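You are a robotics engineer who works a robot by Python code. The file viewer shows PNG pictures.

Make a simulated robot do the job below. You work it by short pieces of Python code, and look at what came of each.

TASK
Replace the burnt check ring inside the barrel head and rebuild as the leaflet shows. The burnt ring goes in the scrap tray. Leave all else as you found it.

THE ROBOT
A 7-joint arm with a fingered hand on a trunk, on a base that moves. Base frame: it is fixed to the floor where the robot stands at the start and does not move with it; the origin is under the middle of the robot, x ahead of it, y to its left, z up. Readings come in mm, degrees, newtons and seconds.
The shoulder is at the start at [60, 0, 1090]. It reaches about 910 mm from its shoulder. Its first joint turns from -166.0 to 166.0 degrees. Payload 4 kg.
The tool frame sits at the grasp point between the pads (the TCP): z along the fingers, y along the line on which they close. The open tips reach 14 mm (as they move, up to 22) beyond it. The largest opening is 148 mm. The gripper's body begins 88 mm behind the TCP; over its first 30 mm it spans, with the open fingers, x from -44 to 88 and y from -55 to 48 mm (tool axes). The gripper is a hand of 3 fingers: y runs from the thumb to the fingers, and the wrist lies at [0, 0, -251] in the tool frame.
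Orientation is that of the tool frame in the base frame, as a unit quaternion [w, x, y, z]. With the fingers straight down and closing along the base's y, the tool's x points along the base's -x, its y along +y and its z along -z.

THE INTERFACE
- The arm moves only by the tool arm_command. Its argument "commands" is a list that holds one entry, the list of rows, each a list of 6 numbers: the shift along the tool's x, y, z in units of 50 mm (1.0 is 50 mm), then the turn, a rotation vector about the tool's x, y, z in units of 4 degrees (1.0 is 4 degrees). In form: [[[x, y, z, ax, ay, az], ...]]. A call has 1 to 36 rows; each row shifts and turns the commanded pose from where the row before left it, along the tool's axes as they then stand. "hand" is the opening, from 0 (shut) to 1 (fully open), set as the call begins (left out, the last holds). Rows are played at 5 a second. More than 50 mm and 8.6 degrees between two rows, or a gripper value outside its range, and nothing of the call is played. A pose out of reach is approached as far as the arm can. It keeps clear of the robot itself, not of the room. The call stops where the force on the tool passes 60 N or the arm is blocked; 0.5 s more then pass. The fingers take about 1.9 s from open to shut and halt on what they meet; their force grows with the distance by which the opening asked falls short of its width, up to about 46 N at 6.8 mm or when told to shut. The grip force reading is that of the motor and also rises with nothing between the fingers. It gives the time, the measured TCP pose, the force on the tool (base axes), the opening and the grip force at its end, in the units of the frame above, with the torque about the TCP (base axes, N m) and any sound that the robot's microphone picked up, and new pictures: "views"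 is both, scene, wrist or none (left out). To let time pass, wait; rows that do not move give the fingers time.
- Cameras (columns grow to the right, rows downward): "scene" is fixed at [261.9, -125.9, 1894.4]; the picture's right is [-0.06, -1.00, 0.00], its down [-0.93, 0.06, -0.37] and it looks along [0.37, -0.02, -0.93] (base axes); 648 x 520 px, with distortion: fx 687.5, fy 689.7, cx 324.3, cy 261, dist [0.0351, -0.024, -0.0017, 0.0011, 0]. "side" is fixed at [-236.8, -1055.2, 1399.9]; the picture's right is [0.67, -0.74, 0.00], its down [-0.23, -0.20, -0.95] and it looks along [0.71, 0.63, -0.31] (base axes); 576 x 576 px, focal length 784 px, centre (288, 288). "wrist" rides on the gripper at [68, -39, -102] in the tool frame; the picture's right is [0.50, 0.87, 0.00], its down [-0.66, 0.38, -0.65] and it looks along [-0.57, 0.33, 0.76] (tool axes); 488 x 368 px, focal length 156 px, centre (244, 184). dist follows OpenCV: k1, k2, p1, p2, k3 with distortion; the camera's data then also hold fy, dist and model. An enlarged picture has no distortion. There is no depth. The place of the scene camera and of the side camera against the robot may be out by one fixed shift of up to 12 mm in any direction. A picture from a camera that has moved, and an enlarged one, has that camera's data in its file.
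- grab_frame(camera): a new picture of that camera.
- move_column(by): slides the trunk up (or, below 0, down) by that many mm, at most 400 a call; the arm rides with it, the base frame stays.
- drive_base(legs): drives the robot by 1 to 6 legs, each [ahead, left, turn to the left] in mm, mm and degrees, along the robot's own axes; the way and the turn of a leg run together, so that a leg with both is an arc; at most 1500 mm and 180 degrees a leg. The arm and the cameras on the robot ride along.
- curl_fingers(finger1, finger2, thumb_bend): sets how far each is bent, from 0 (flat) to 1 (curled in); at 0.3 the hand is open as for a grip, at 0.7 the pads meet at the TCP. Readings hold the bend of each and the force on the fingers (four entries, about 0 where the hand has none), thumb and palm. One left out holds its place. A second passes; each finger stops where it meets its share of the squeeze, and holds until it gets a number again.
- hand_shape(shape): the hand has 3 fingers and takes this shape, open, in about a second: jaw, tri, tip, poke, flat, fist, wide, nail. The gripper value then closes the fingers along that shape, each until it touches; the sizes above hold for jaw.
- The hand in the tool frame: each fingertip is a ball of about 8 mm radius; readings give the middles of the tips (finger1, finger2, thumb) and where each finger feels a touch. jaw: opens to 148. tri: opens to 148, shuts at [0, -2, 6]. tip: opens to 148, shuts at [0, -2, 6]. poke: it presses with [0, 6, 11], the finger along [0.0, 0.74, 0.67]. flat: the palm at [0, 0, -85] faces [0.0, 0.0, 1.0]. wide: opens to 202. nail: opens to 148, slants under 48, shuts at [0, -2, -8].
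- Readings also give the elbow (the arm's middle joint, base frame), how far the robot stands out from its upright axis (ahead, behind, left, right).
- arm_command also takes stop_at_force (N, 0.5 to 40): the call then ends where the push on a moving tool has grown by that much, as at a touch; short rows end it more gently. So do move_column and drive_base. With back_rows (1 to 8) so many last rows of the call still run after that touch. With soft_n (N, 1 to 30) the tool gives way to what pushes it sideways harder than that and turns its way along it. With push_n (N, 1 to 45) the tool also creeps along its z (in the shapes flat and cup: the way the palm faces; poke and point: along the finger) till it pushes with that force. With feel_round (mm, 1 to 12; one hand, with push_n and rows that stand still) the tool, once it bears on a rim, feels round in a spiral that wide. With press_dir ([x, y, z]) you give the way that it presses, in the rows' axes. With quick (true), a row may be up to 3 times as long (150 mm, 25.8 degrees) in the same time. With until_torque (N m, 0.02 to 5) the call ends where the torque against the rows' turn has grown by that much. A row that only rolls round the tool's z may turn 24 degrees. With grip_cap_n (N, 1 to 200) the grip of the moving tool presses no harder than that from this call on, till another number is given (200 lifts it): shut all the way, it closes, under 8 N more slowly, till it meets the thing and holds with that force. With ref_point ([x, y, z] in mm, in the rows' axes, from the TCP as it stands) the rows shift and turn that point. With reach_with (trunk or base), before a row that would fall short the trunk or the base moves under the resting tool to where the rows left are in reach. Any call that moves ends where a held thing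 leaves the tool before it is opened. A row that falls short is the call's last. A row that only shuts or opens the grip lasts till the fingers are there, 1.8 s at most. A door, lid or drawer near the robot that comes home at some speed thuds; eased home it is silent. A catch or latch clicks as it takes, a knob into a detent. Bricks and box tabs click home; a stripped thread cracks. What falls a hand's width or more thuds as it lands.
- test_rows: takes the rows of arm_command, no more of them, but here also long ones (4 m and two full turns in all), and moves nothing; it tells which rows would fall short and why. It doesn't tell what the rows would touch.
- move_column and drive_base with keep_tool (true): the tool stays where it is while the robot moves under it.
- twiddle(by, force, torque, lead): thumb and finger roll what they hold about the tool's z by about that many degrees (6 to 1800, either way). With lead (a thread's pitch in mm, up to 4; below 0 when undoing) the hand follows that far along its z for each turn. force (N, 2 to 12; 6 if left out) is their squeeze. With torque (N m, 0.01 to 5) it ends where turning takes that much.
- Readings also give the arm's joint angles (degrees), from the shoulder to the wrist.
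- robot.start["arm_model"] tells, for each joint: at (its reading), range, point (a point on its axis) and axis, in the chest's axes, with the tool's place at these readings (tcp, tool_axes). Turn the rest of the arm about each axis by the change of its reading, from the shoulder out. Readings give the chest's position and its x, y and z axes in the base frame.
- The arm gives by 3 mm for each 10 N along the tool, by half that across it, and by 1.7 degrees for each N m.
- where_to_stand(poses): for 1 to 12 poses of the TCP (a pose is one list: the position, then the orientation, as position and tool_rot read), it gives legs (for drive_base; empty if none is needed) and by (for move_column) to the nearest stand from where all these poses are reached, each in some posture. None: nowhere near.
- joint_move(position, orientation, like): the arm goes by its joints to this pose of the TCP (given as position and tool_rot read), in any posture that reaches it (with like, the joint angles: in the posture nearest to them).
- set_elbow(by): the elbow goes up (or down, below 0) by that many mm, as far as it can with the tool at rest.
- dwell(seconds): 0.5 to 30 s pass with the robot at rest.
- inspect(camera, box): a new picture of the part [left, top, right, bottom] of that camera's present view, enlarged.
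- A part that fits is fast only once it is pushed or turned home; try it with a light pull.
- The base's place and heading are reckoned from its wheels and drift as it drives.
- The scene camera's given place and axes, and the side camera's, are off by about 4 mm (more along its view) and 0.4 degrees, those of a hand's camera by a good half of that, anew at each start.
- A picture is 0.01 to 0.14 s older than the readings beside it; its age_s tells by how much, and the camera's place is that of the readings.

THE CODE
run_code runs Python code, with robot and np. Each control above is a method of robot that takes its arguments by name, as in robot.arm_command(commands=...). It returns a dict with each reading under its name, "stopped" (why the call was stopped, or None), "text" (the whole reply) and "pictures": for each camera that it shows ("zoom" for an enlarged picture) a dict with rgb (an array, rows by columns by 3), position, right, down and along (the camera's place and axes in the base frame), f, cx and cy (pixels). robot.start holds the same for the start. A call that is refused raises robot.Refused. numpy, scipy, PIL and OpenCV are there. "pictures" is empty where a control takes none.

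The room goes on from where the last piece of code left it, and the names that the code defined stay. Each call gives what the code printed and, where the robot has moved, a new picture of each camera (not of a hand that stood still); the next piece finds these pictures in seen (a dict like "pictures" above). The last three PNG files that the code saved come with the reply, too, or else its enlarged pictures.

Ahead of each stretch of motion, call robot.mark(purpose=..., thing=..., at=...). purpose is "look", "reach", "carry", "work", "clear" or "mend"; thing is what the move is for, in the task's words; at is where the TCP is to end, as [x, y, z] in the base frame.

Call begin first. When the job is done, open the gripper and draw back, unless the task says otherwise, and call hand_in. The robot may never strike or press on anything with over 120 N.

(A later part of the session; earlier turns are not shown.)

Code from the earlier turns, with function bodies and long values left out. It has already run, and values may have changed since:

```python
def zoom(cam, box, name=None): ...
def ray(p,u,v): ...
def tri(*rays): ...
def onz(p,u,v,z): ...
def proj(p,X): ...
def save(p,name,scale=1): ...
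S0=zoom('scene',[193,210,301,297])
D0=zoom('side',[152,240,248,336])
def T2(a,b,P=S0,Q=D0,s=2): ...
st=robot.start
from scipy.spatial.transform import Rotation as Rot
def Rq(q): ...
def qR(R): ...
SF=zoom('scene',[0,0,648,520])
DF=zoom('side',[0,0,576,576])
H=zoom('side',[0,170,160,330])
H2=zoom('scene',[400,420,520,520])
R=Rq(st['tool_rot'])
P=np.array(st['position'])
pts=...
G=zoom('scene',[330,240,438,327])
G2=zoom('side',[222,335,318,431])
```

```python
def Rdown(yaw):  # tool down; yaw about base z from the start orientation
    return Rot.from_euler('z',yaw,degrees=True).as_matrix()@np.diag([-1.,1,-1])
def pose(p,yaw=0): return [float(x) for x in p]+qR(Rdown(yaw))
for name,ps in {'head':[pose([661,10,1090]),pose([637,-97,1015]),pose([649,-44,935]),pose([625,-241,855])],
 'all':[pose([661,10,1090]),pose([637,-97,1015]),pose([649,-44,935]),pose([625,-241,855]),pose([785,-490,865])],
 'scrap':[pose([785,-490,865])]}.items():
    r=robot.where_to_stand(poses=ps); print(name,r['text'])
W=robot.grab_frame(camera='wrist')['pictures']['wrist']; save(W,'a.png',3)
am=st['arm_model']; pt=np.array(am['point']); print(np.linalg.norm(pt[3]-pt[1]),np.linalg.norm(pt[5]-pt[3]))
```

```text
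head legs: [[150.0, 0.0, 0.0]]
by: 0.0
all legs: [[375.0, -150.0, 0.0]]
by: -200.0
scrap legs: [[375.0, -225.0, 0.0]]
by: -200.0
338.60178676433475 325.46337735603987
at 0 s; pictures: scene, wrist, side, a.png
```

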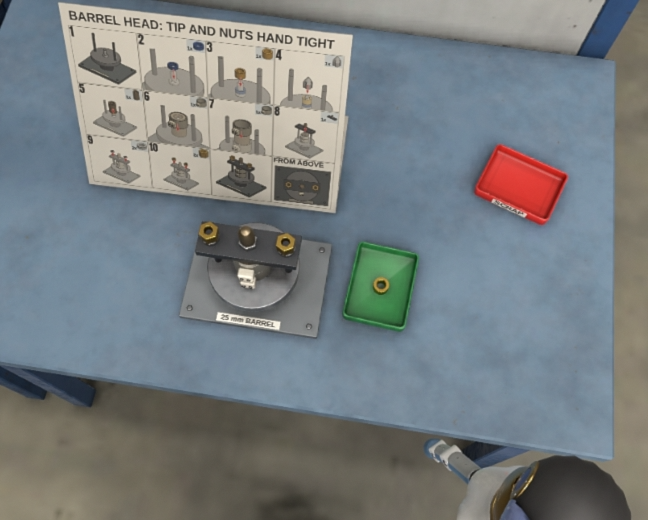

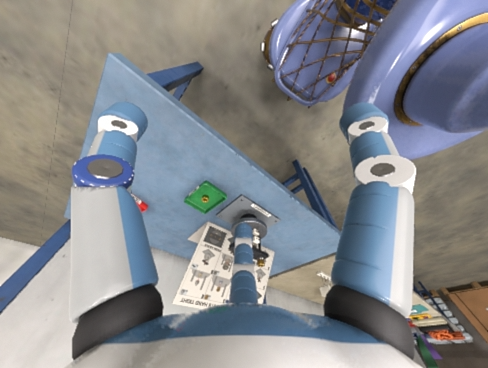

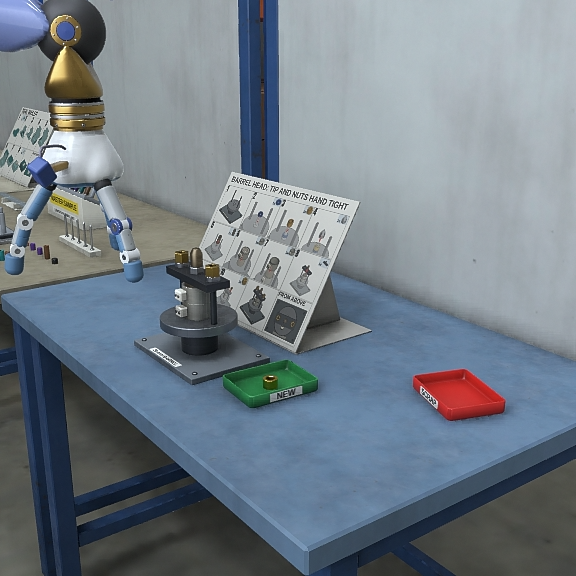

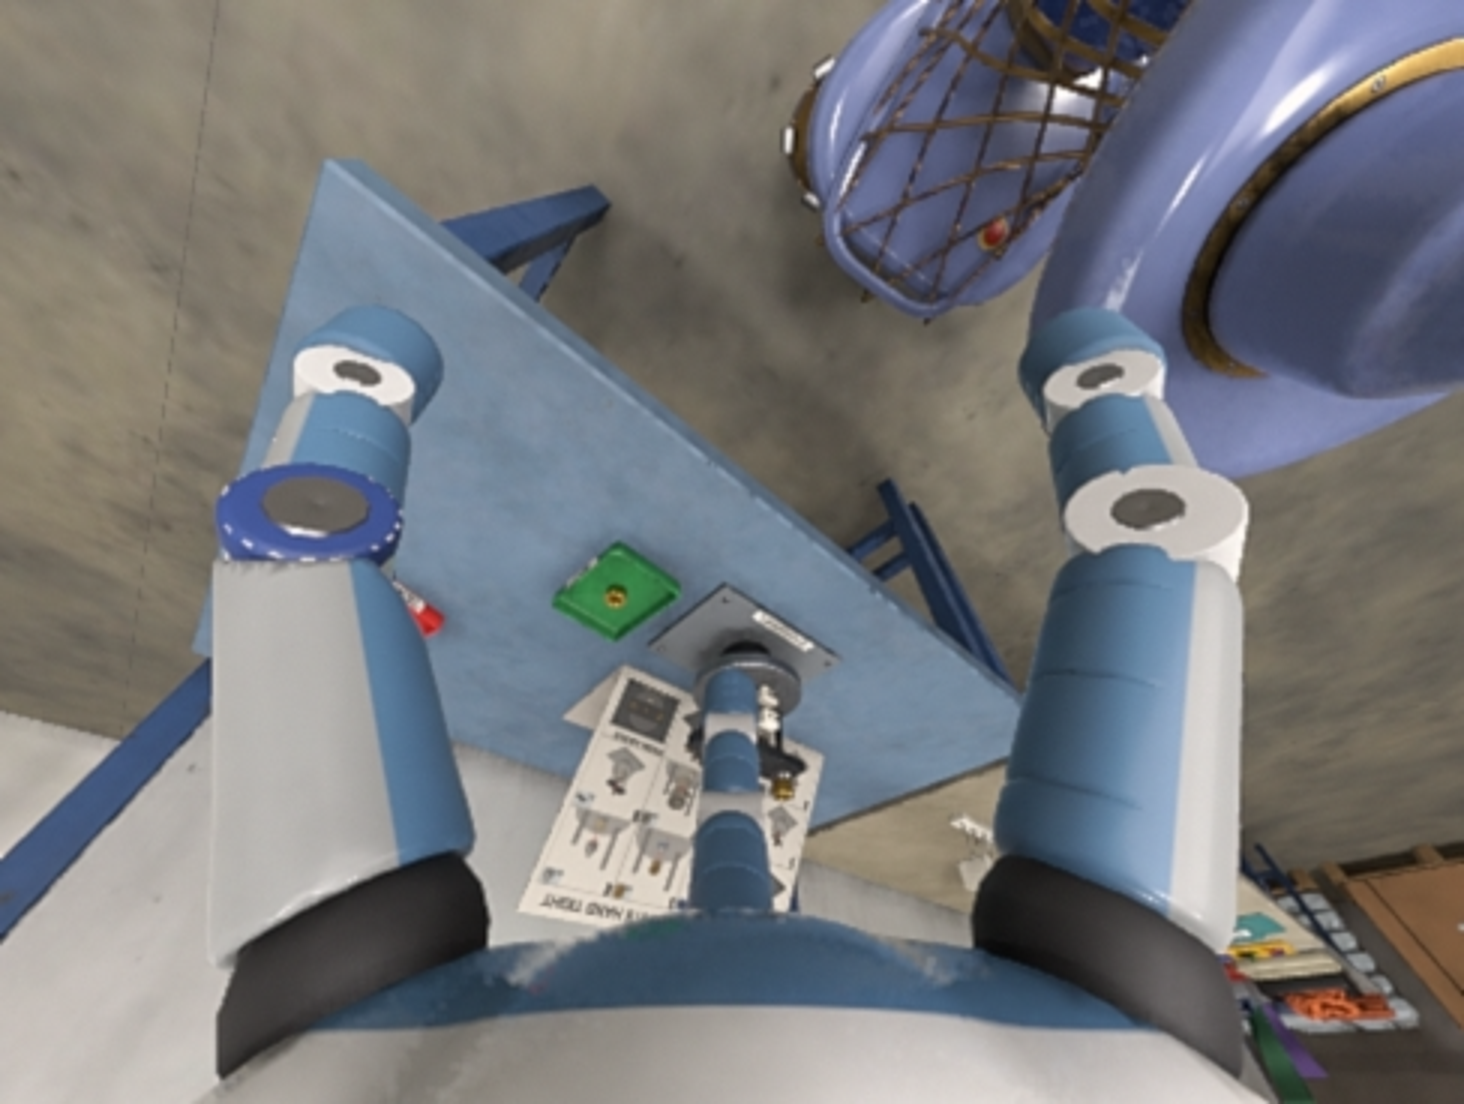

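```python
for nm,uv,zs in [('leg R',(595,187),[0]),('leg R2',(608,204),[0]),('leg L',(885,482),[0]),('base front',(930,318),[0,150,250,350]),('base fr2',(830,240),[0,150,250,350]),('wheel',(785,140),[0,100]),
  ('chest',(1033,310),[800,850,900]),('chest',(1080,180),[800,850,900]),('chest',(1200,478),[800,850,900]),('chest',(1450,400),[800,850,900]),('gold',(1190,310),[900,926,950]),('gold',(1300,150),[900,926,950]),('gold',(1450,50),[900,926,950]),('tabcorner',(326,160),[840])]:
    print(nm,[onz(W,uv[0]/3,uv[1]/3,z) for z in zs])
def rows_between(P0,R0,P1,R1,step=50,ang=8.0,n=None):
    P0=np.array(P0,float);P1=np.array(P1,float)
    rv=Rot.from_matrix(R0.T@R1).as_rotvec()
    if n is None: n=max(1,int(np.ceil(max(np.linalg.norm(P1-P0)/step,np.degrees(np.linalg.norm(rv))/ang)-1e-9)))
    rows=[];R=R0.copy()
    for i in range(n):
        rows.append(list(R.T@((P1-P0)/n)/50)+list(np.degrees(rv/n)/4))
        R=R@Rot.from_rotvec(rv/n).as_matrix()
    return [[float(x) for x in r] for r in rows]
P=np.array(st['position']);R=Rq(st['tool_rot'])
for tgt in [[661,10,1090],[640,-97,1090],[649,-44,935],[700,-200,865],[690,-240,865]]:
    print(tgt,robot.test_rows(commands=[rows_between(P,R,tgt,Rdown(0))])['text'])
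```

```text
leg R [array([ 400.6 , -547.18,    0.  ])]
leg R2 [array([ 414.41, -513.34,    0.  ])]
leg L [array([648.42, 480.01,   0.  ])]
base front [array([233.9 , 253.07,   0.  ]), array([230.23, 183.35, 150.  ]), array([227.79, 136.87, 250.  ]), array([225.34,  90.39, 350.  ])]
base fr2 [array([228.16, -59.98,   0.  ]), array([225.18, -92.18, 150.  ]), array([ 223.19, -113.65,  250.  ]), array([ 221.2 , -135.11,  350.  ])]
wheel [array([ 138.89, -242.02,    0.  ]), array([ 144.04, -248.94,  100.  ])]
chest [array([164.37, -45.02, 800.  ]), array([168.68, -76.44, 850.  ]), array([ 172.99, -107.85,  900.  ])]
chest [array([ 87.7 , -91.59, 800.  ]), array([ 100.5 , -117.84,  850.  ]), array([ 113.31, -144.09,  900.  ])]
chest [array([183.98, 265.13, 800.  ]), array([186.12, 199.37, 850.  ]), array([188.26, 133.6 , 900.  ])]
chest [array([ 11.13, 384.86, 800.  ]), array([ 32.42, 305.83, 850.  ]), array([ 53.7 , 226.81, 900.  ])]
gold [array([119.3 , -14.61, 900.  ]), array([125.51, -37.84, 926.  ]), array([131.25, -59.28, 950.  ])]
gold [array([ 42.4 , -47.83, 900.  ]), array([ 54.31, -68.61, 926.  ]), array([ 65.29, -87.78, 950.  ])]
gold [array([-14.62, -27.17, 900.  ]), array([  1.5 , -49.47, 926.  ]), array([ 16.39, -70.06, 950.  ])]
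tabcorner [array([ 344.69, -562.06,  840.  ])]
[661, 10, 1090] every row is in reach
fingertips at the last pose, as now bent (base frame): [[590.0, 51.0, 1084.0], [732.0, 50.0, 1084.0], [661.0, -72.0, 1084.0]]
[640, -97, 1090] every row is in reach
fingertips at the last pose, as now bent (base frame): [[569.0, -57.0, 1084.0], [711.0, -57.0, 1084.0], [640.0, -180.0, 1085.0]]
[649, -44, 935] every row is in reach
fingertips at the last pose, as now bent (base frame): [[578.0, -4.0, 929.0], [720.0, -4.0, 929.0], [649.0, -127.0, 930.0]]
[700, -200, 865] would fall short: row 11 (row 11: joint 2 at its end (1 is at the shoulder); short by 8.0 mm and 0.0 degrees; no clear posture reaches the last pose from here; it does with the base 100.0 mm ahead and 0.0 to the left; it does with the tool turned by [0.0, -15.0, 0.0] degrees about the base axes; with reach_with the robot looks for a place from which the rows are in reach)
fingertips at the last pose, as now bent (base frame): [[630.0, -160.0, 860.0], [772.0, -160.0, 860.0], [701.0, -283.0, 860.0]]
[690, -240, 865] would fall short: row 11 (row 11: joint 2 at its end (1 is at the shoulder); short by 12.0 mm and 0.0 degrees; no clear posture reaches the last pose from here; it does with the base 100.0 mm ahead and 0.0 to the left; it does with the tool turned by [0.0, -15.0, 0.0] degrees about the base axes; with reach_with the robot looks for a place from which the rows are in reach)
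fingertips at the last pose, as now bent (base frame): [[619.0, -200.0, 860.0], [761.0, -200.0, 860.0], [690.0, -323.0, 860.0]]
at 0 s; pictures: scene, wrist, side
```

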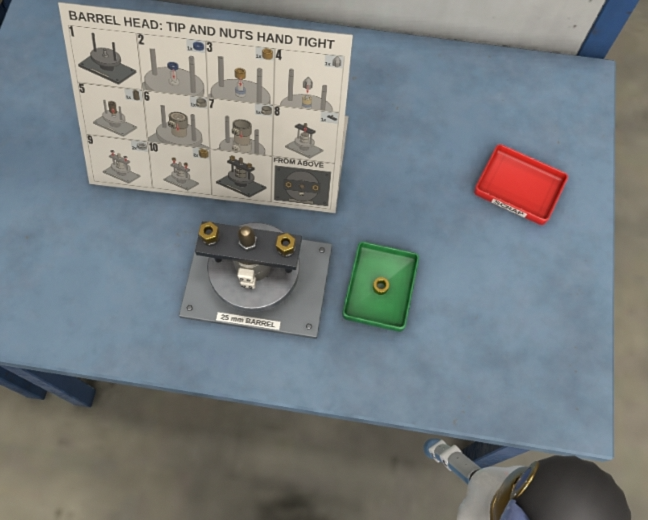

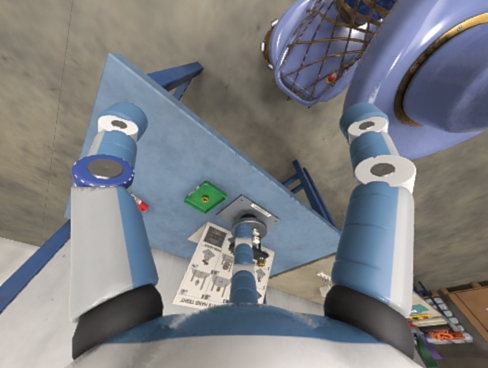

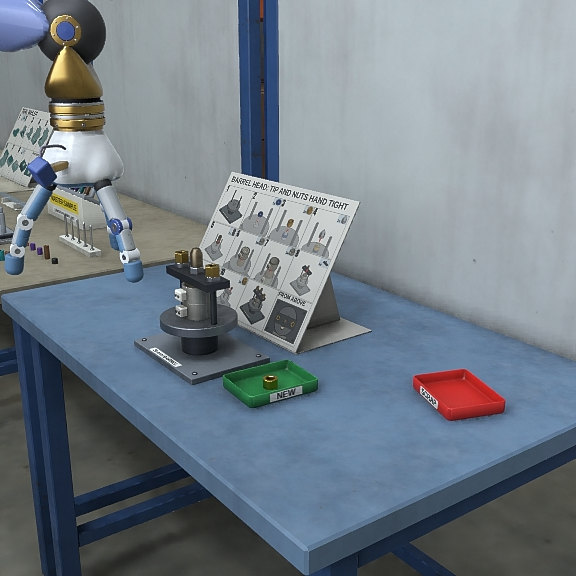

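```python
robot.mark(purpose='reach',thing='right nut of the barrel head',at=[637,-97,1018])
r=robot.drive_base(legs=[[186,-150,-12]])
print(r['text'])
last=r
```

```text
time_s: 1.9
position: [380.0, -506.2, 1149.6]
tool_rot: [0.0, 0.1, 0.995, -0.001]
wrist_force: [0.3, 0.6, 0.0]
torque: [-0.04, -0.02, -0.02]
width: 148.2
gripper_force: 0.1
shape: jaw
bend: [0.3, 0.3, 0.3]
finger forces: [0.1, 0.1, 0.0, 0.0, 0.1, 0.0]
fingertips: [[71.9, 41.8, 6.5], [-71.1, 41.0, 6.5], [0.8, -81.9, 5.5]]
joint angles: [-38.7, -12.2, -82.2, 101.5, -12.2, 80.5, -131.2]
elbow: [190.2, -241.8, 1423.2]
trunk travel left (down, up): [-525.0, 65.0]
robot x, y, heading: [170.0, -169.2, -11.2]
stands out: [353.0, 343.0, 325.0, 380.0]
chest position: [172.1, -169.0, 1090.3]
chest axes: [[0.9801, -0.1983, 0.0002], [0.1983, 0.9801, -0.0001], [-0.0002, 0.0002, 1.0]]
at 2 s; pictures: scene, wrist, side
```

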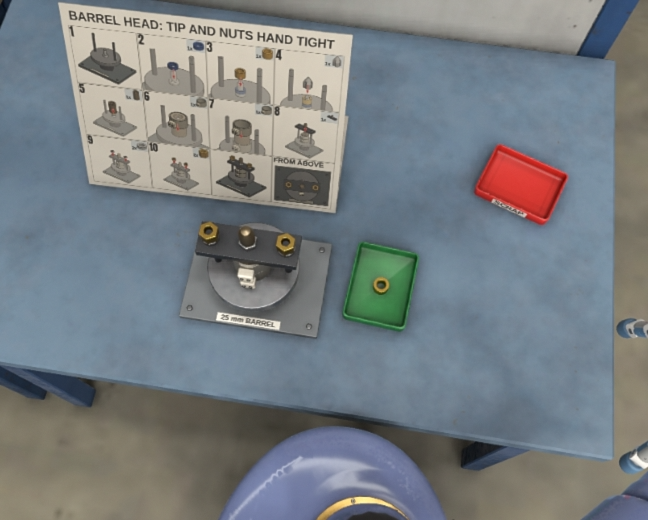

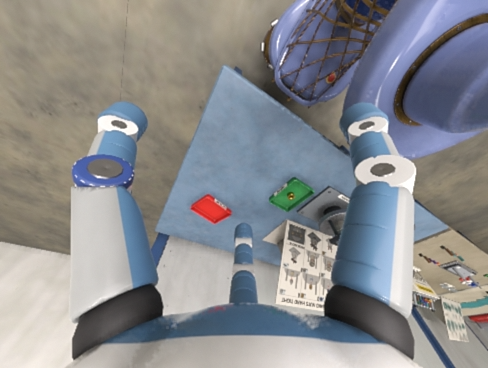

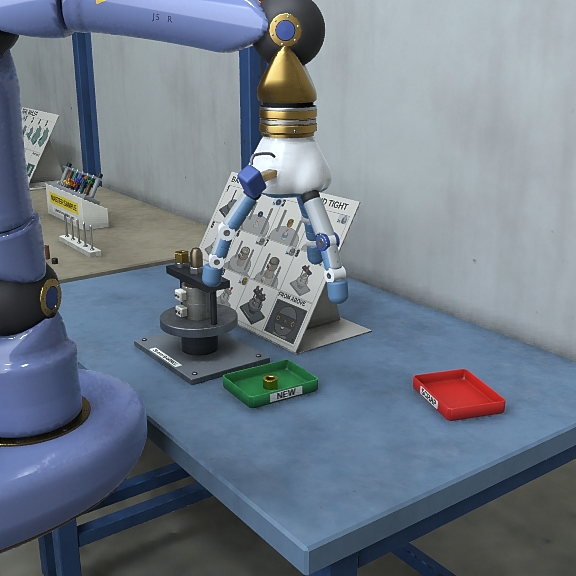

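```python
CP=np.array(last['position'],float); CR=Rq(last['tool_rot'])   # commanded pose as I track it
def yaw_of(R):
    x=-R[:,0]; return np.degrees(np.arctan2(x[1],x[0]))
def tilt_of(R): return np.degrees(R[:,2][:2])
def brief(r):
    global last
    last=r
    R=Rq(r['tool_rot'])
    print('t',r['time_s'],'pos',np.array(r['position']),'yaw %.1f'%yaw_of(R),'tilt',tilt_of(R),'F',r['wrist_force'],'T',r['torque'],'w',r['width'],'gf',r['gripper_force'],'ff',r['finger forces'],'stop',r['stopped'])
    known=('time_s','position','tool_rot','wrist_force','torque','width','gripper_force','shape','bend','finger forces','fingertips','joint angles','elbow','trunk travel','robot x','stands out','chest')
    for l in r['text'].split('\n'):
        if not l.startswith(known): print('   >',l)
def poses_to_rows(P0,R0,poses):
    rows=[];P=np.array(P0,float);R=R0
    for Q,S in poses:
        rows.append([float(x) for x in list(R.T@(Q-P)/50)+list(np.degrees(Rot.from_matrix(R.T@S).as_rotvec())/4)])
        P,R=Q,S
    return rows
def plan(wps,yaw=None,v=40,blend=25,yaw_span=(0,1),vend=None,P0=None,R0=None):
    # smooth path through way points, corners rounded, eased at both ends
    P0=CP if P0 is None else P0; R0=CR if R0 is None else R0
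    pts=[np.array(P0,float)]+[np.array(w,float) for w in wps]
    dense=[pts[0]]
    for i in range(1,len(pts)):
        if i<len(pts)-1:
            a,b,c=pts[i-1],pts[i],pts[i+1]
            la,lc=np.linalg.norm(b-a),np.linalg.norm(c-b)
            d1=min(blend,la/2); d2=min(blend,lc/2)
            p1=b+(a-b)/max(la,1e-9)*d1; p2=b+(c-b)/max(lc,1e-9)*d2
            for s in np.linspace(0,1,12): dense.append((1-s)**2*p1+2*s*(1-s)*b+s*s*p2)
        else: dense.append(pts[i])
    dense=np.array(dense); L=np.r_[0,np.cumsum(np.linalg.norm(np.diff(dense,axis=0),axis=1))]
    R1=R0 if yaw is None else (Rdown(yaw) if np.isscalar(yaw) else yaw)
    rv=Rot.from_matrix(R0.T@R1).as_rotvec()
    n=max(1,int(np.ceil(L[-1]/v)))
    while True:
        w=np.array([min(1,(i+0.7)/2.5,(n-i-0.4)/3.0) for i in range(n)]); s=np.cumsum(w)/w.sum()
        poses=[]
        for x in s:
            Q=np.array([np.interp(x*L[-1],L,dense[:,k]) for k in range(3)]) if L[-1]>1e-6 else pts[-1]
            f=np.clip((x-yaw_span[0])/(yaw_span[1]-yaw_span[0]),0,1)
            poses.append((Q,R0@Rot.from_rotvec(rv*f).as_matrix()))
        rows=poses_to_rows(P0,R0,poses); A=np.array(rows)
        if np.linalg.norm(A[:,:3],axis=1).max()*50<=v+1e-6 and np.linalg.norm(A[:,3:],axis=1).max()*4<=8.4: break
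        n+=1
    return rows,poses[-1]
def sync(r):
    global CP,CR
    CP=np.array(r['position'],float); CR=Rq(r['tool_rot'])
def go(wps,yaw=None,v=40,blend=25,yaw_span=(0,1),opening=None,hold=0,**kw):
    global CP,CR
    rows,(Q,S)=plan(wps,yaw,v,blend,yaw_span)
    rows+= [[0.]*6]*hold
    assert len(rows)<=36,len(rows)
    if opening is not None: kw['hand']=opening/148.
    r=robot.arm_command(commands=[rows],**kw)
    if r['stopped'] or 'push_n' in kw or 'soft_n' in kw: sync(r)
    else: CP,CR=Q,S
    brief(r); return r
def test(wps,yaw=None,**k):
    rows,_=plan(wps,yaw,**k); print(len(rows),robot.test_rows(commands=[rows])['text'])
test([[600,-150,1120],[637.5,-97,1070]],-12)
r=robot.hand_shape(shape='tip'); brief(r)
r=go([[620,-125,1115],[637.5,-97,1070]],-12,v=48,opening=40)
print(r['fingertips'],r['joint angles'],r['elbow'])
```

```text
15 every row is in reach
fingertips at the last pose, as now bent (base frame): [[576.0, -41.0, 1066.0], [715.0, -71.0, 1066.0], [620.0, -176.0, 1066.0]]
t 2.8 pos [ 380.1 -506.  1149.5] yaw -11.5 tilt [-0.01 -0.11] F [-0.4, 0.2, -0.5] T [0.01, -0.01, -0.02] w 148.2 gf 0.0 ff [0.1, 0.0, 0.0, 0.0, 0.0, 0.1] stop None
t 5.9 pos [ 635.   -95.5 1070.2] yaw -11.9 tilt [ 0.1  -0.13] F [0.1, 0.8, 0.1] T [-0.01, 0.02, 0.04] w 39.4 gf 0.1 ff [0.0, 0.0, 0.0, 0.0, 0.0, 0.0] stop None
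   > joints allow a turn about the tool's z of: [290.0, -100.0]
[[23.7, 13.4, 6.7], [-24.0, 14.8, 6.7], [-0.5, -28.1, 6.0]] [-42.2, 11.9, -21.8, 101.7, 4.7, 67.3, -70.5] [326.5, -139.8, 1413.0]
at 6 s; pictures: scene, wrist, side
```

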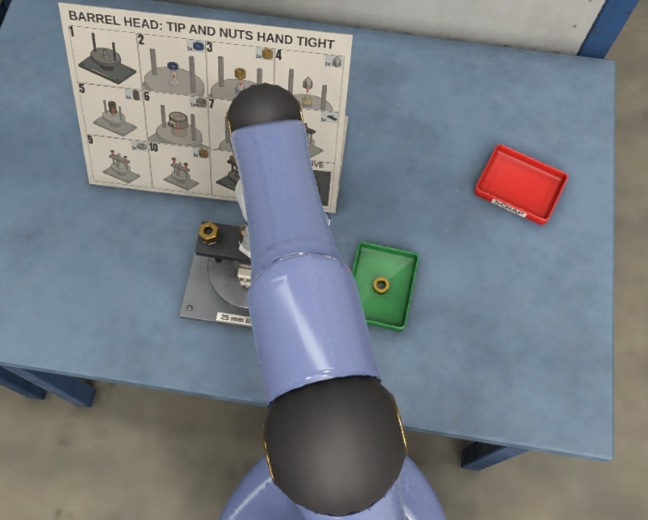

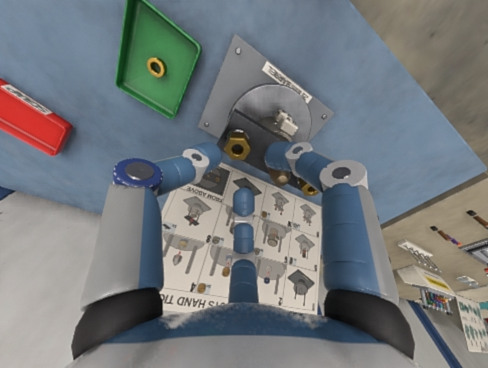

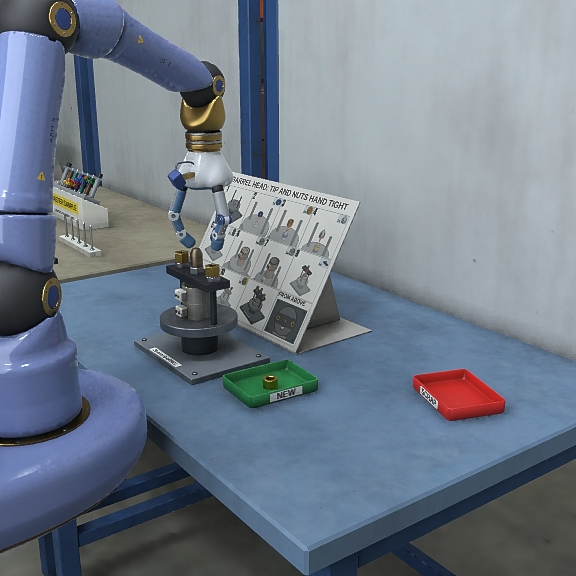

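```python
W1=zoom('wrist',[195,100,325,198]); save(W1,'a.png',2.5)
D1=zoom('side',[152,200,248,296]); save(D1,'b.png',2)
print({k:v for k,v in W1.items() if k!='rgb'}, W1['rgb'].shape)
def tips(r=None):
    r=r or last; R=Rq(r['tool_rot']); P=np.array(r['position'])
    return [P+R@np.array(t) for t in r['fingertips']]
for X in tips(): print(X,proj(W1,X)*2.5,proj(D1,X)*2)
print(robot.grab_frame(camera='wrist')['text'])
```

```text
{'position': array([ 561.5, -118.7, 1170.9]), 'right': array([-0.31,  0.95, -0.  ]), 'down': array([0.72, 0.24, 0.65]), 'along': array([ 0.62,  0.2 , -0.76]), 'f': 586.7, 'cx': 183.9, 'cy': 315.4, 'age_s': 0.048} (368, 488, 3)
[ 614.6   -77.5  1063.42] [735.05 520.12] [496.44 525.06]
[ 661.55  -86.   1063.53] [463.86 880.35] [781.29 472.77]
[ 629.69 -123.11 1064.25] [159.47 527.31] [797.06 554.25]
taken
at 6 s; pictures: a.png, b.png
```

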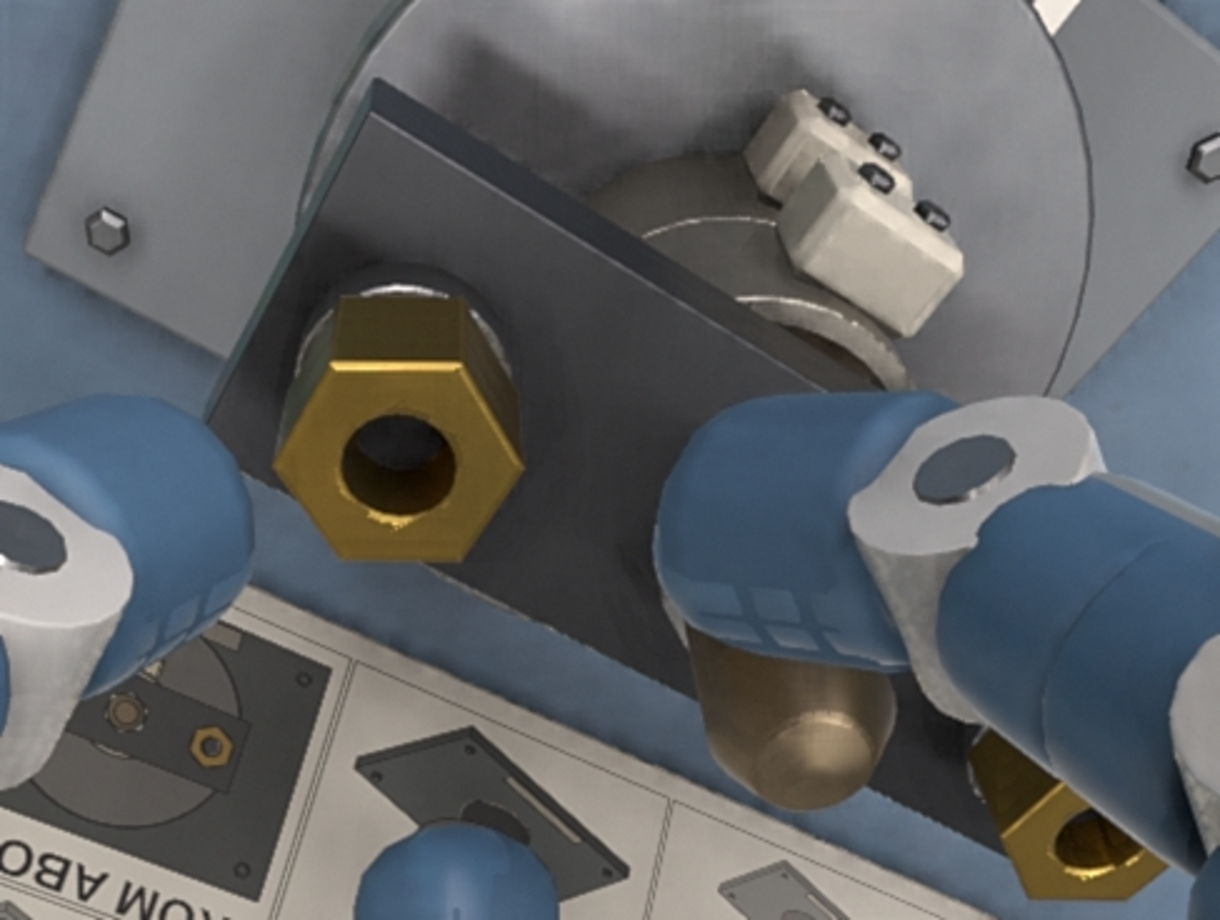

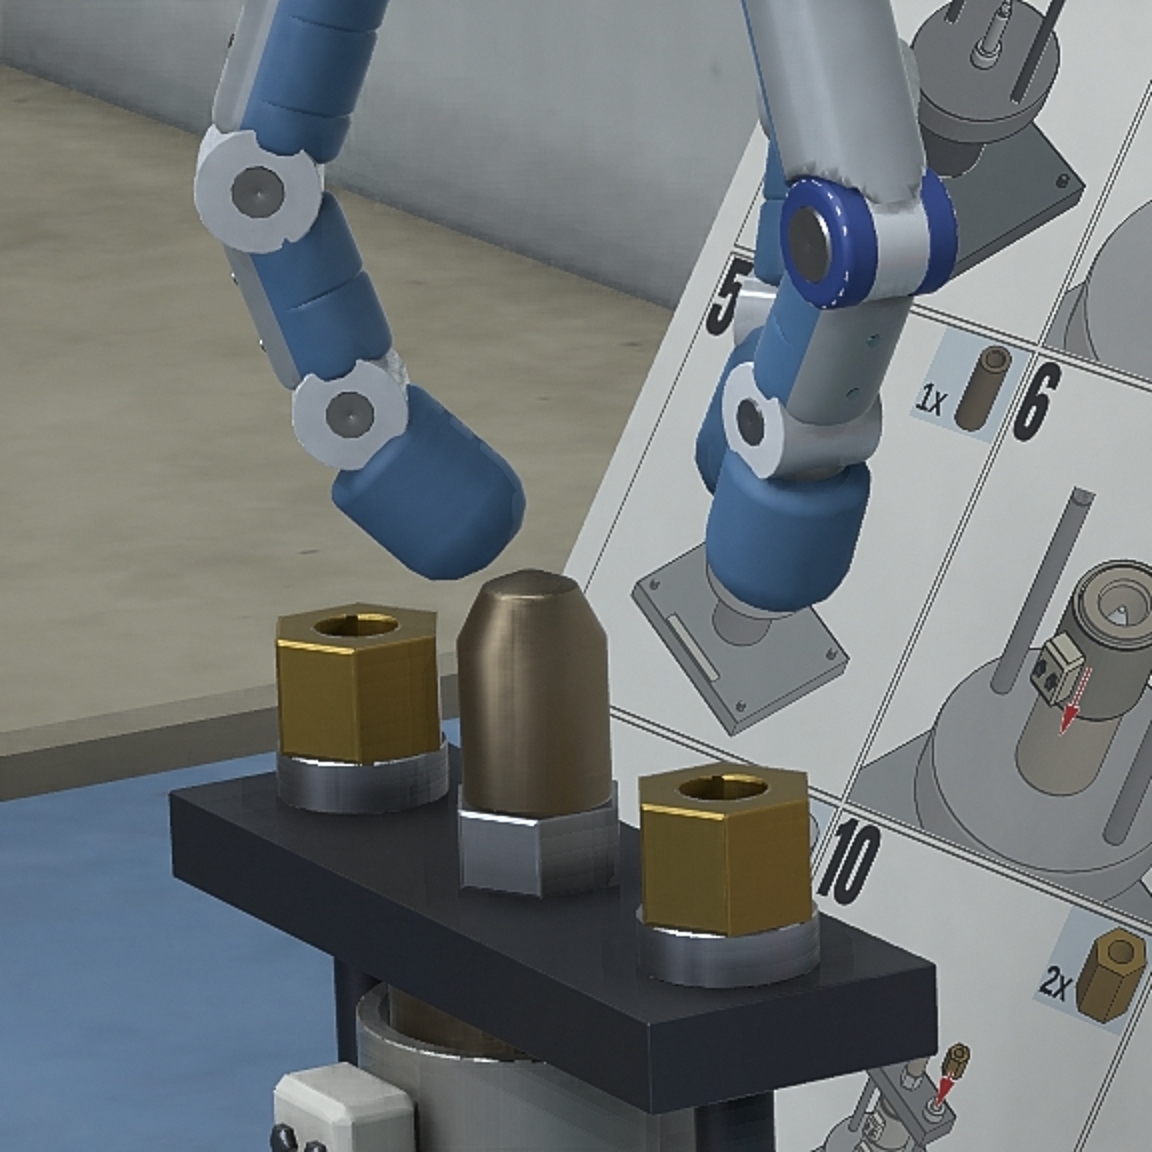

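```python
from scipy.optimize import least_squares
M={'nutR':([637.5,-96.88,1023.3],(399,464)),'flFR':([610.78,-109.06,996.66],(371,110)),'flBR':([657.25,-119.21,997.0],(206,420)),'flFRb':([610.56,-109.13,983.69],(377,78)),
's1':([609.75,-29.16,961.9],(932,215)),'s2':([607.64,-38.99,961.8],(876,177)),'s3':([609.82,-28.93,931.65],(884,147)),'s4':([607.68,-38.91,931.77],(833,111)),
'nutL':([661.31,9.54,1023.18],(1093,843)),'c1':([624.39,-94.15,1023.03],(461,363)),'c2':([628.58,-106.9,1022.94],(331,363))}
C0=np.array([649.4,-43.7,1000])
def res(x,mode):
    Rr=Rot.from_rotvec(np.radians(x[3:6]*mode)).as_matrix()
    return np.concatenate([proj(W1,Rr@(np.array(X)-C0)+C0+x[:3])*2.5-np.array(uv) for X,uv in M.values()]+[x[3:6]*0.01])
for mode in ([0,0,0],[0,0,1],[1,1,1]):
    s=least_squares(res,np.zeros(6),args=(np.array(mode),)); print(s.x,np.sqrt(np.mean(s.fun**2)))
    Rr=Rot.from_rotvec(np.radians(s.x[3:6]*np.array(mode))).as_matrix()
    print(' nutR',Rr@(np.array(M['nutR'][0])-C0)+C0+s.x[:3],' nutL',Rr@(np.array(M['nutL'][0])-C0)+C0+s.x[:3])
print(s.fun.reshape(-1)[:22].reshape(-1,2))
print(W1['f'])
```

```text
[ 1.77 -3.97 -0.39  0.    0.    0.  ] 6.151201239558639
 nutR [ 639.27 -100.85 1022.91]  nutL [ 663.08    5.57 1022.79]
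[ 1.94 -4.29  0.13  0.    0.   -0.64] 5.587261273112142
 nutR [ 638.85 -101.04 1023.43]  nutL [ 663.85    5.11 1023.31]
[ 2.31 -4.3  -0.57 -0.    0.79 -0.82] 5.200366037579596
 nutR [ 639.37 -101.01 1022.9 ]  nutL [ 664.7     5.06 1022.44]
[[-0.99 -3.38]
 [ 2.85 -0.94]
 [-8.58 18.75]
 [ 2.33 -5.69]
 [ 0.24  2.64]
 [ 1.73  2.69]
 [ 3.97 -0.6 ]
 [ 4.78  0.15]
 [-5.78 -9.35]
 [-2.08 -0.28]
 [ 2.19 -2.31]]
586.7
at 6 s; pictures: none, as the robot has not moved
```

```python
def go(wps,yaw=None,v=40,blend=25,yaw_span=(0,1),opening=None,hold=0,**kw):
    if yaw is None: yaw=YAW
    globals()['YAW']=yaw
    rows,(Q,S)=plan(wps,yaw,v,blend,yaw_span)
    rows+= [[0.]*6]*hold
    assert len(rows)<=36,len(rows)
    if opening is not None: kw['hand']=opening/148.
    r=robot.arm_command(commands=[rows],**kw)
    sync(r); brief(r); return r
sync(last); YAW=-12
NR=np.array([639.3,-101.0]); 
robot.mark(purpose='reach',thing='right nut',at=[639.3,-101,1021])
r=go([[*NR,1045],[*NR,1021]],-12.5,v=20)
def look(box=[195,115,295,190],sbox=[152,220,248,316]):
    global Wz,Dz
    Wz=zoom('wrist',box); save(Wz,'a.png',2.5)
    Dz=zoom('side',sbox); save(Dz,'b.png',2)
look()
```

```text
t 7.4 pos [ 639.9  -99.1 1021.3] yaw -12.5 tilt [0. 0.] F [0.5, 0.5, 0.0] T [0.01, 0.01, 0.0] w 39.4 gf 0.1 ff [0.0, 0.0, 0.1, 0.0, 0.1, 0.1] stop None
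   > joints allow a turn about the tool's z of: [290.0, -100.0]
at 7 s; pictures: scene, wrist, side, a.png, b.png
```

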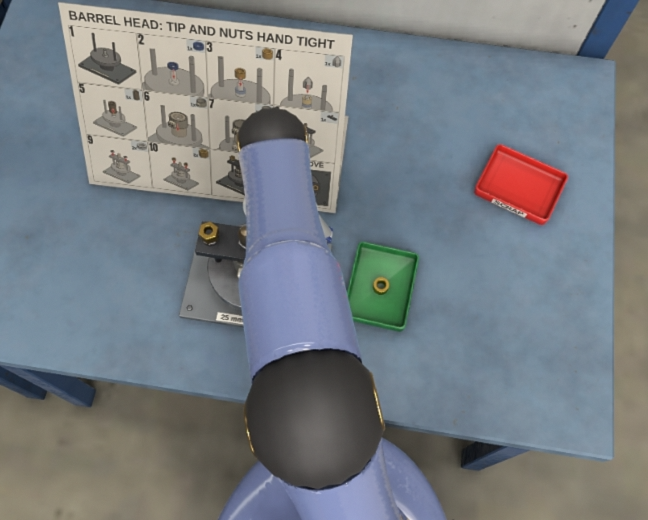

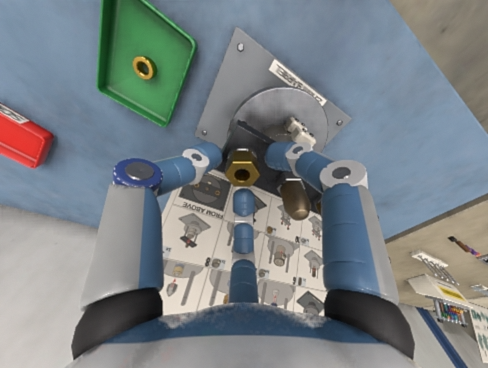

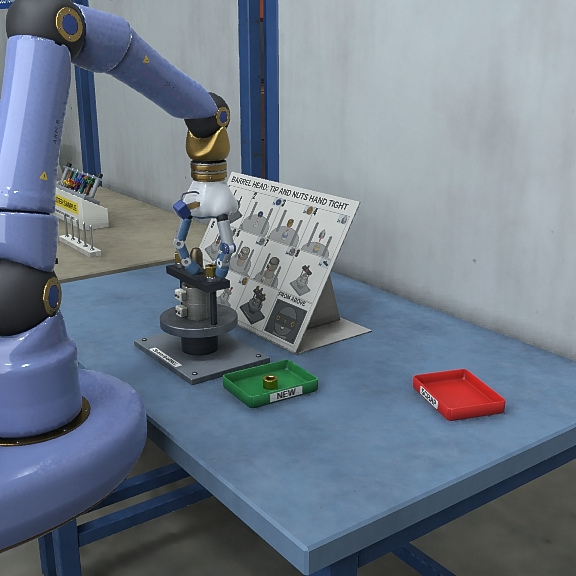

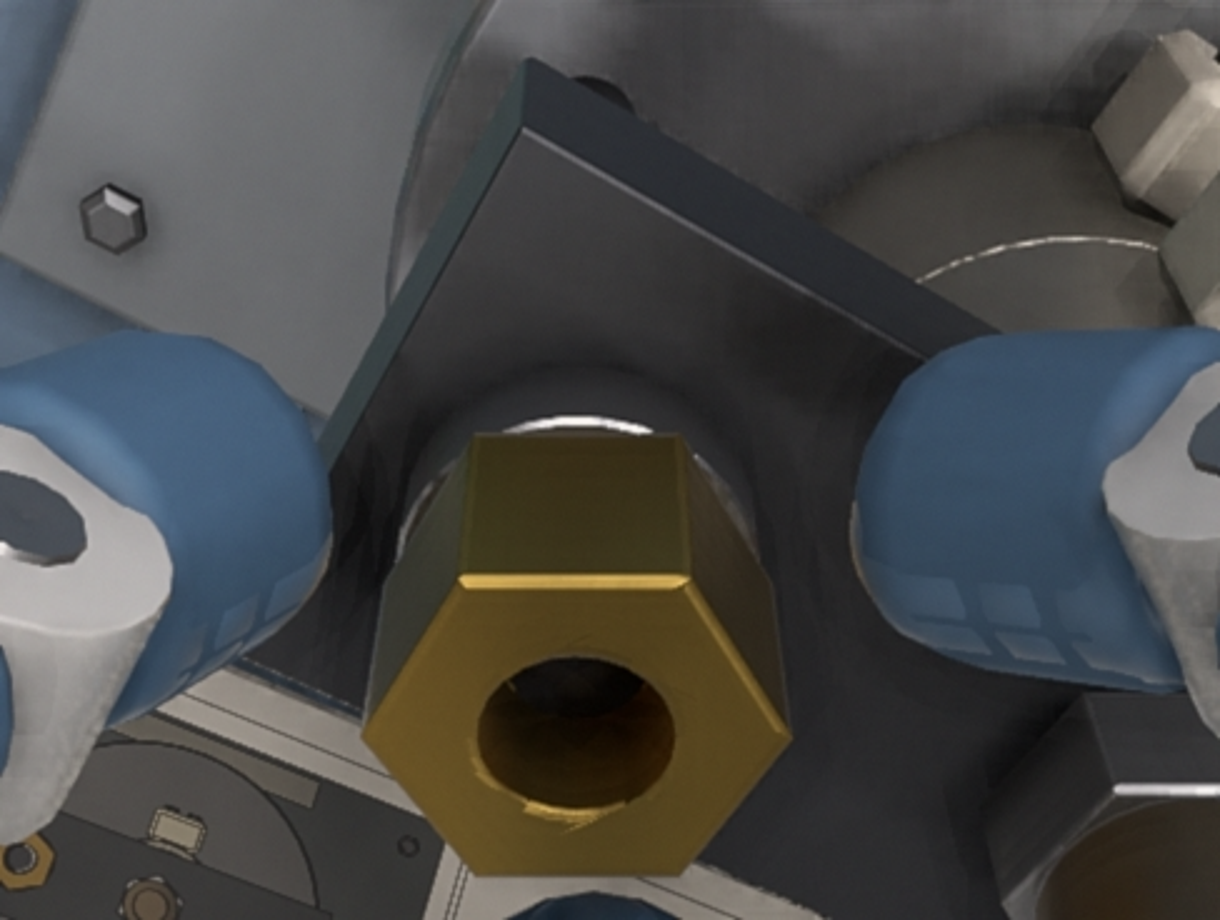

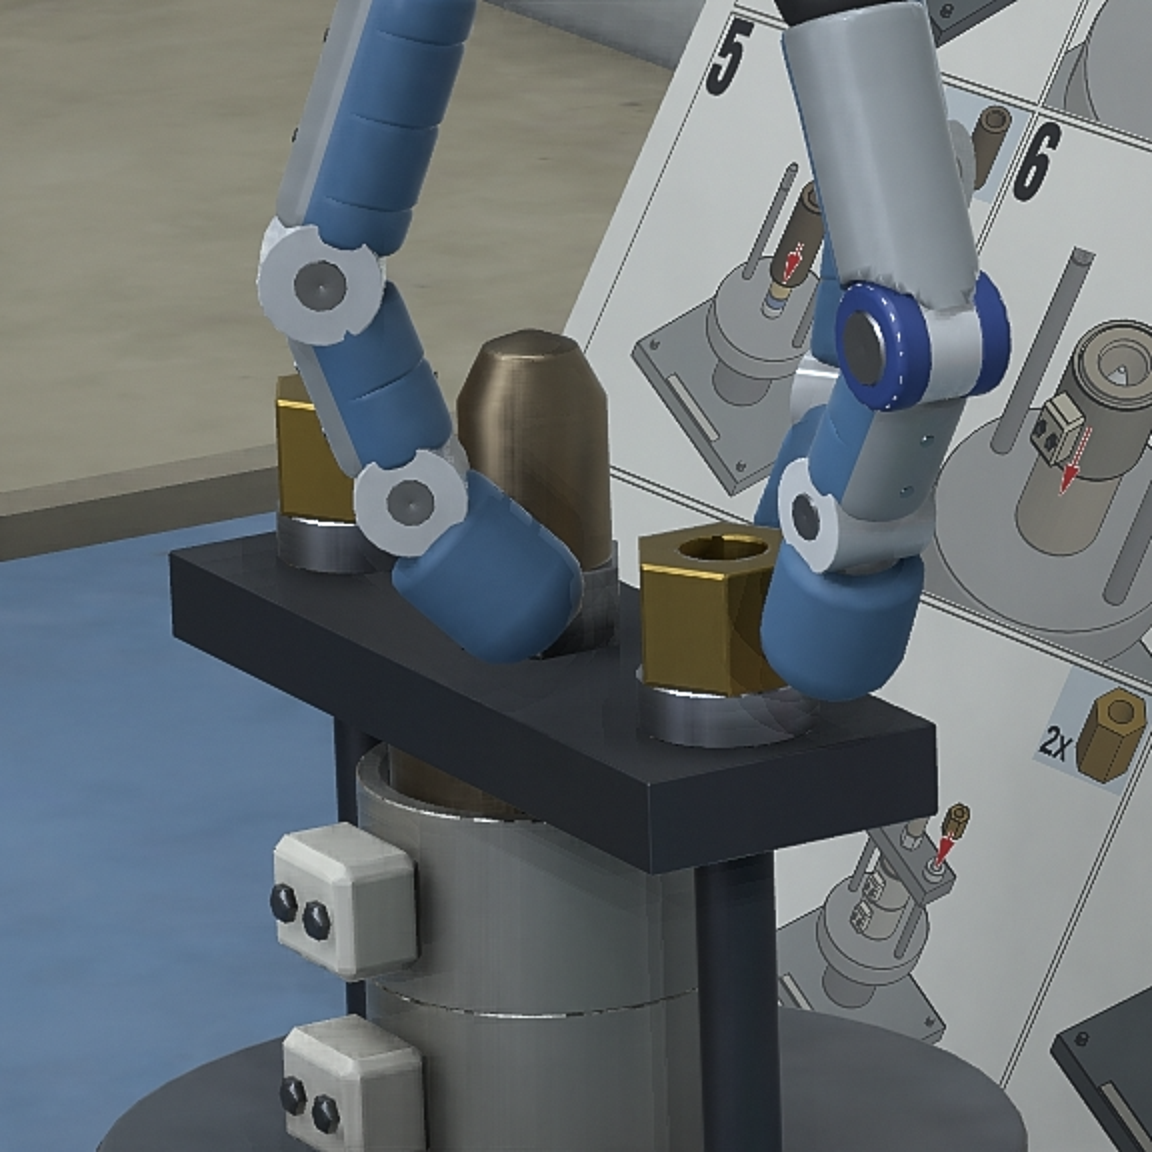

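```python
V=[(462,579),(690,579),(792,737),(687,877),(467,877),(362,737)]
for z in (1021,1022,1023,1024):
    Q=np.array([onz(Wz,u/2.5,v/2.5,z) for u,v in V]); c=Q.mean(0); print(z,c,np.linalg.norm(Q-c,axis=1))
print(tri(ray(Wz,577/2.5,737/2.5),ray(W1,399/2.5,464/2.5)))
print(tri(ray(Wz,523/2.5,128/2.5),ray(W1,371/2.5,110/2.5)))
print([proj(Wz,X)*2.5 for X in tips()], proj(Wz,last['position'])*2.5)
print(last['joint angles'],last['chest position'],last['robot x, y, heading'])
```

```text
1021 [ 640.82 -101.05 1021.  ] [14.43 14.47 14.45 14.81 14.87 14.41]
1022 [ 640.08 -101.27 1022.  ] [14.29 14.33 14.31 14.66 14.72 14.27]
1023 [ 639.34 -101.49 1023.  ] [14.15 14.19 14.17 14.51 14.58 14.13]
1024 [ 638.6  -101.71 1024.  ] [14.01 14.04 14.03 14.37 14.43 13.98]
(array([ 641.34, -100.64, 1020.09]), [np.float64(0.22743674585043286), np.float64(0.22743674585042148)])
(array([ 616.37, -112.79,  983.05]), [np.float64(0.18160800688761042), np.float64(0.18160800688767298)])
[array([970.53, 504.53]), array([616.64, 967.11]), array([228.35, 512.79])] [608.4  736.78]
[-43.8, 15.9, -25.0, 106.0, 7.7, 59.7, -73.2] [172.0, -168.8, 1090.4] [169.8, -168.9, -11.2]
at 7 s; pictures: none, as the robot has not moved
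```

```python
NR=np.array([639.5,-101.3])
robot.mark(purpose='work',thing='right nut',at=[*NR,1021])
r=go([[*NR,1021]],opening=30)
r=robot.twiddle(by=-30,force=12,torque=1.5,lead=-2); brief(r); print(r['joint angles'],r['fingertips']); sync(r)
look()
```

```text
t 8.0 pos [ 640.2 -101.6 1022.3] yaw -12.5 tilt [0. 0.] F [0.0, 1.4, 0.9] T [0.0, 0.01, 0.02] w 31.5 gf 18.8 ff [1.9, 1.2, 0.0, 0.0, 0.3, 0.0] stop None
   > touch: [[10.8, 6.7, 4.6], [-9.2, 4.8, 4.4], -]
   > joints allow a turn about the tool's z of: [290.0, -100.0]
t 13.5 pos [ 640.1 -101.7 1022.6] yaw 17.2 tilt [-0.16  0.32] F [-0.7, -0.6, -0.2] T [0.0, -0.02, -0.01] w 38.6 gf 0.0 ff [0.0, 0.1, 0.0, 0.0, 0.0, 0.0] stop None
   > mean force: [0.19, 0.21, 0.67]
   > fingers rolled: -30.0
   > strokes: 1
[-33.7, 14.9, -13.6, 106.0, 4.4, 59.6, -100.3] [[22.9, 12.6, 6.0], [-23.0, 13.1, 6.0], [0.0, -27.4, 6.3]]
at 14 s; pictures: scene, wrist, side, a.png, b.png
```

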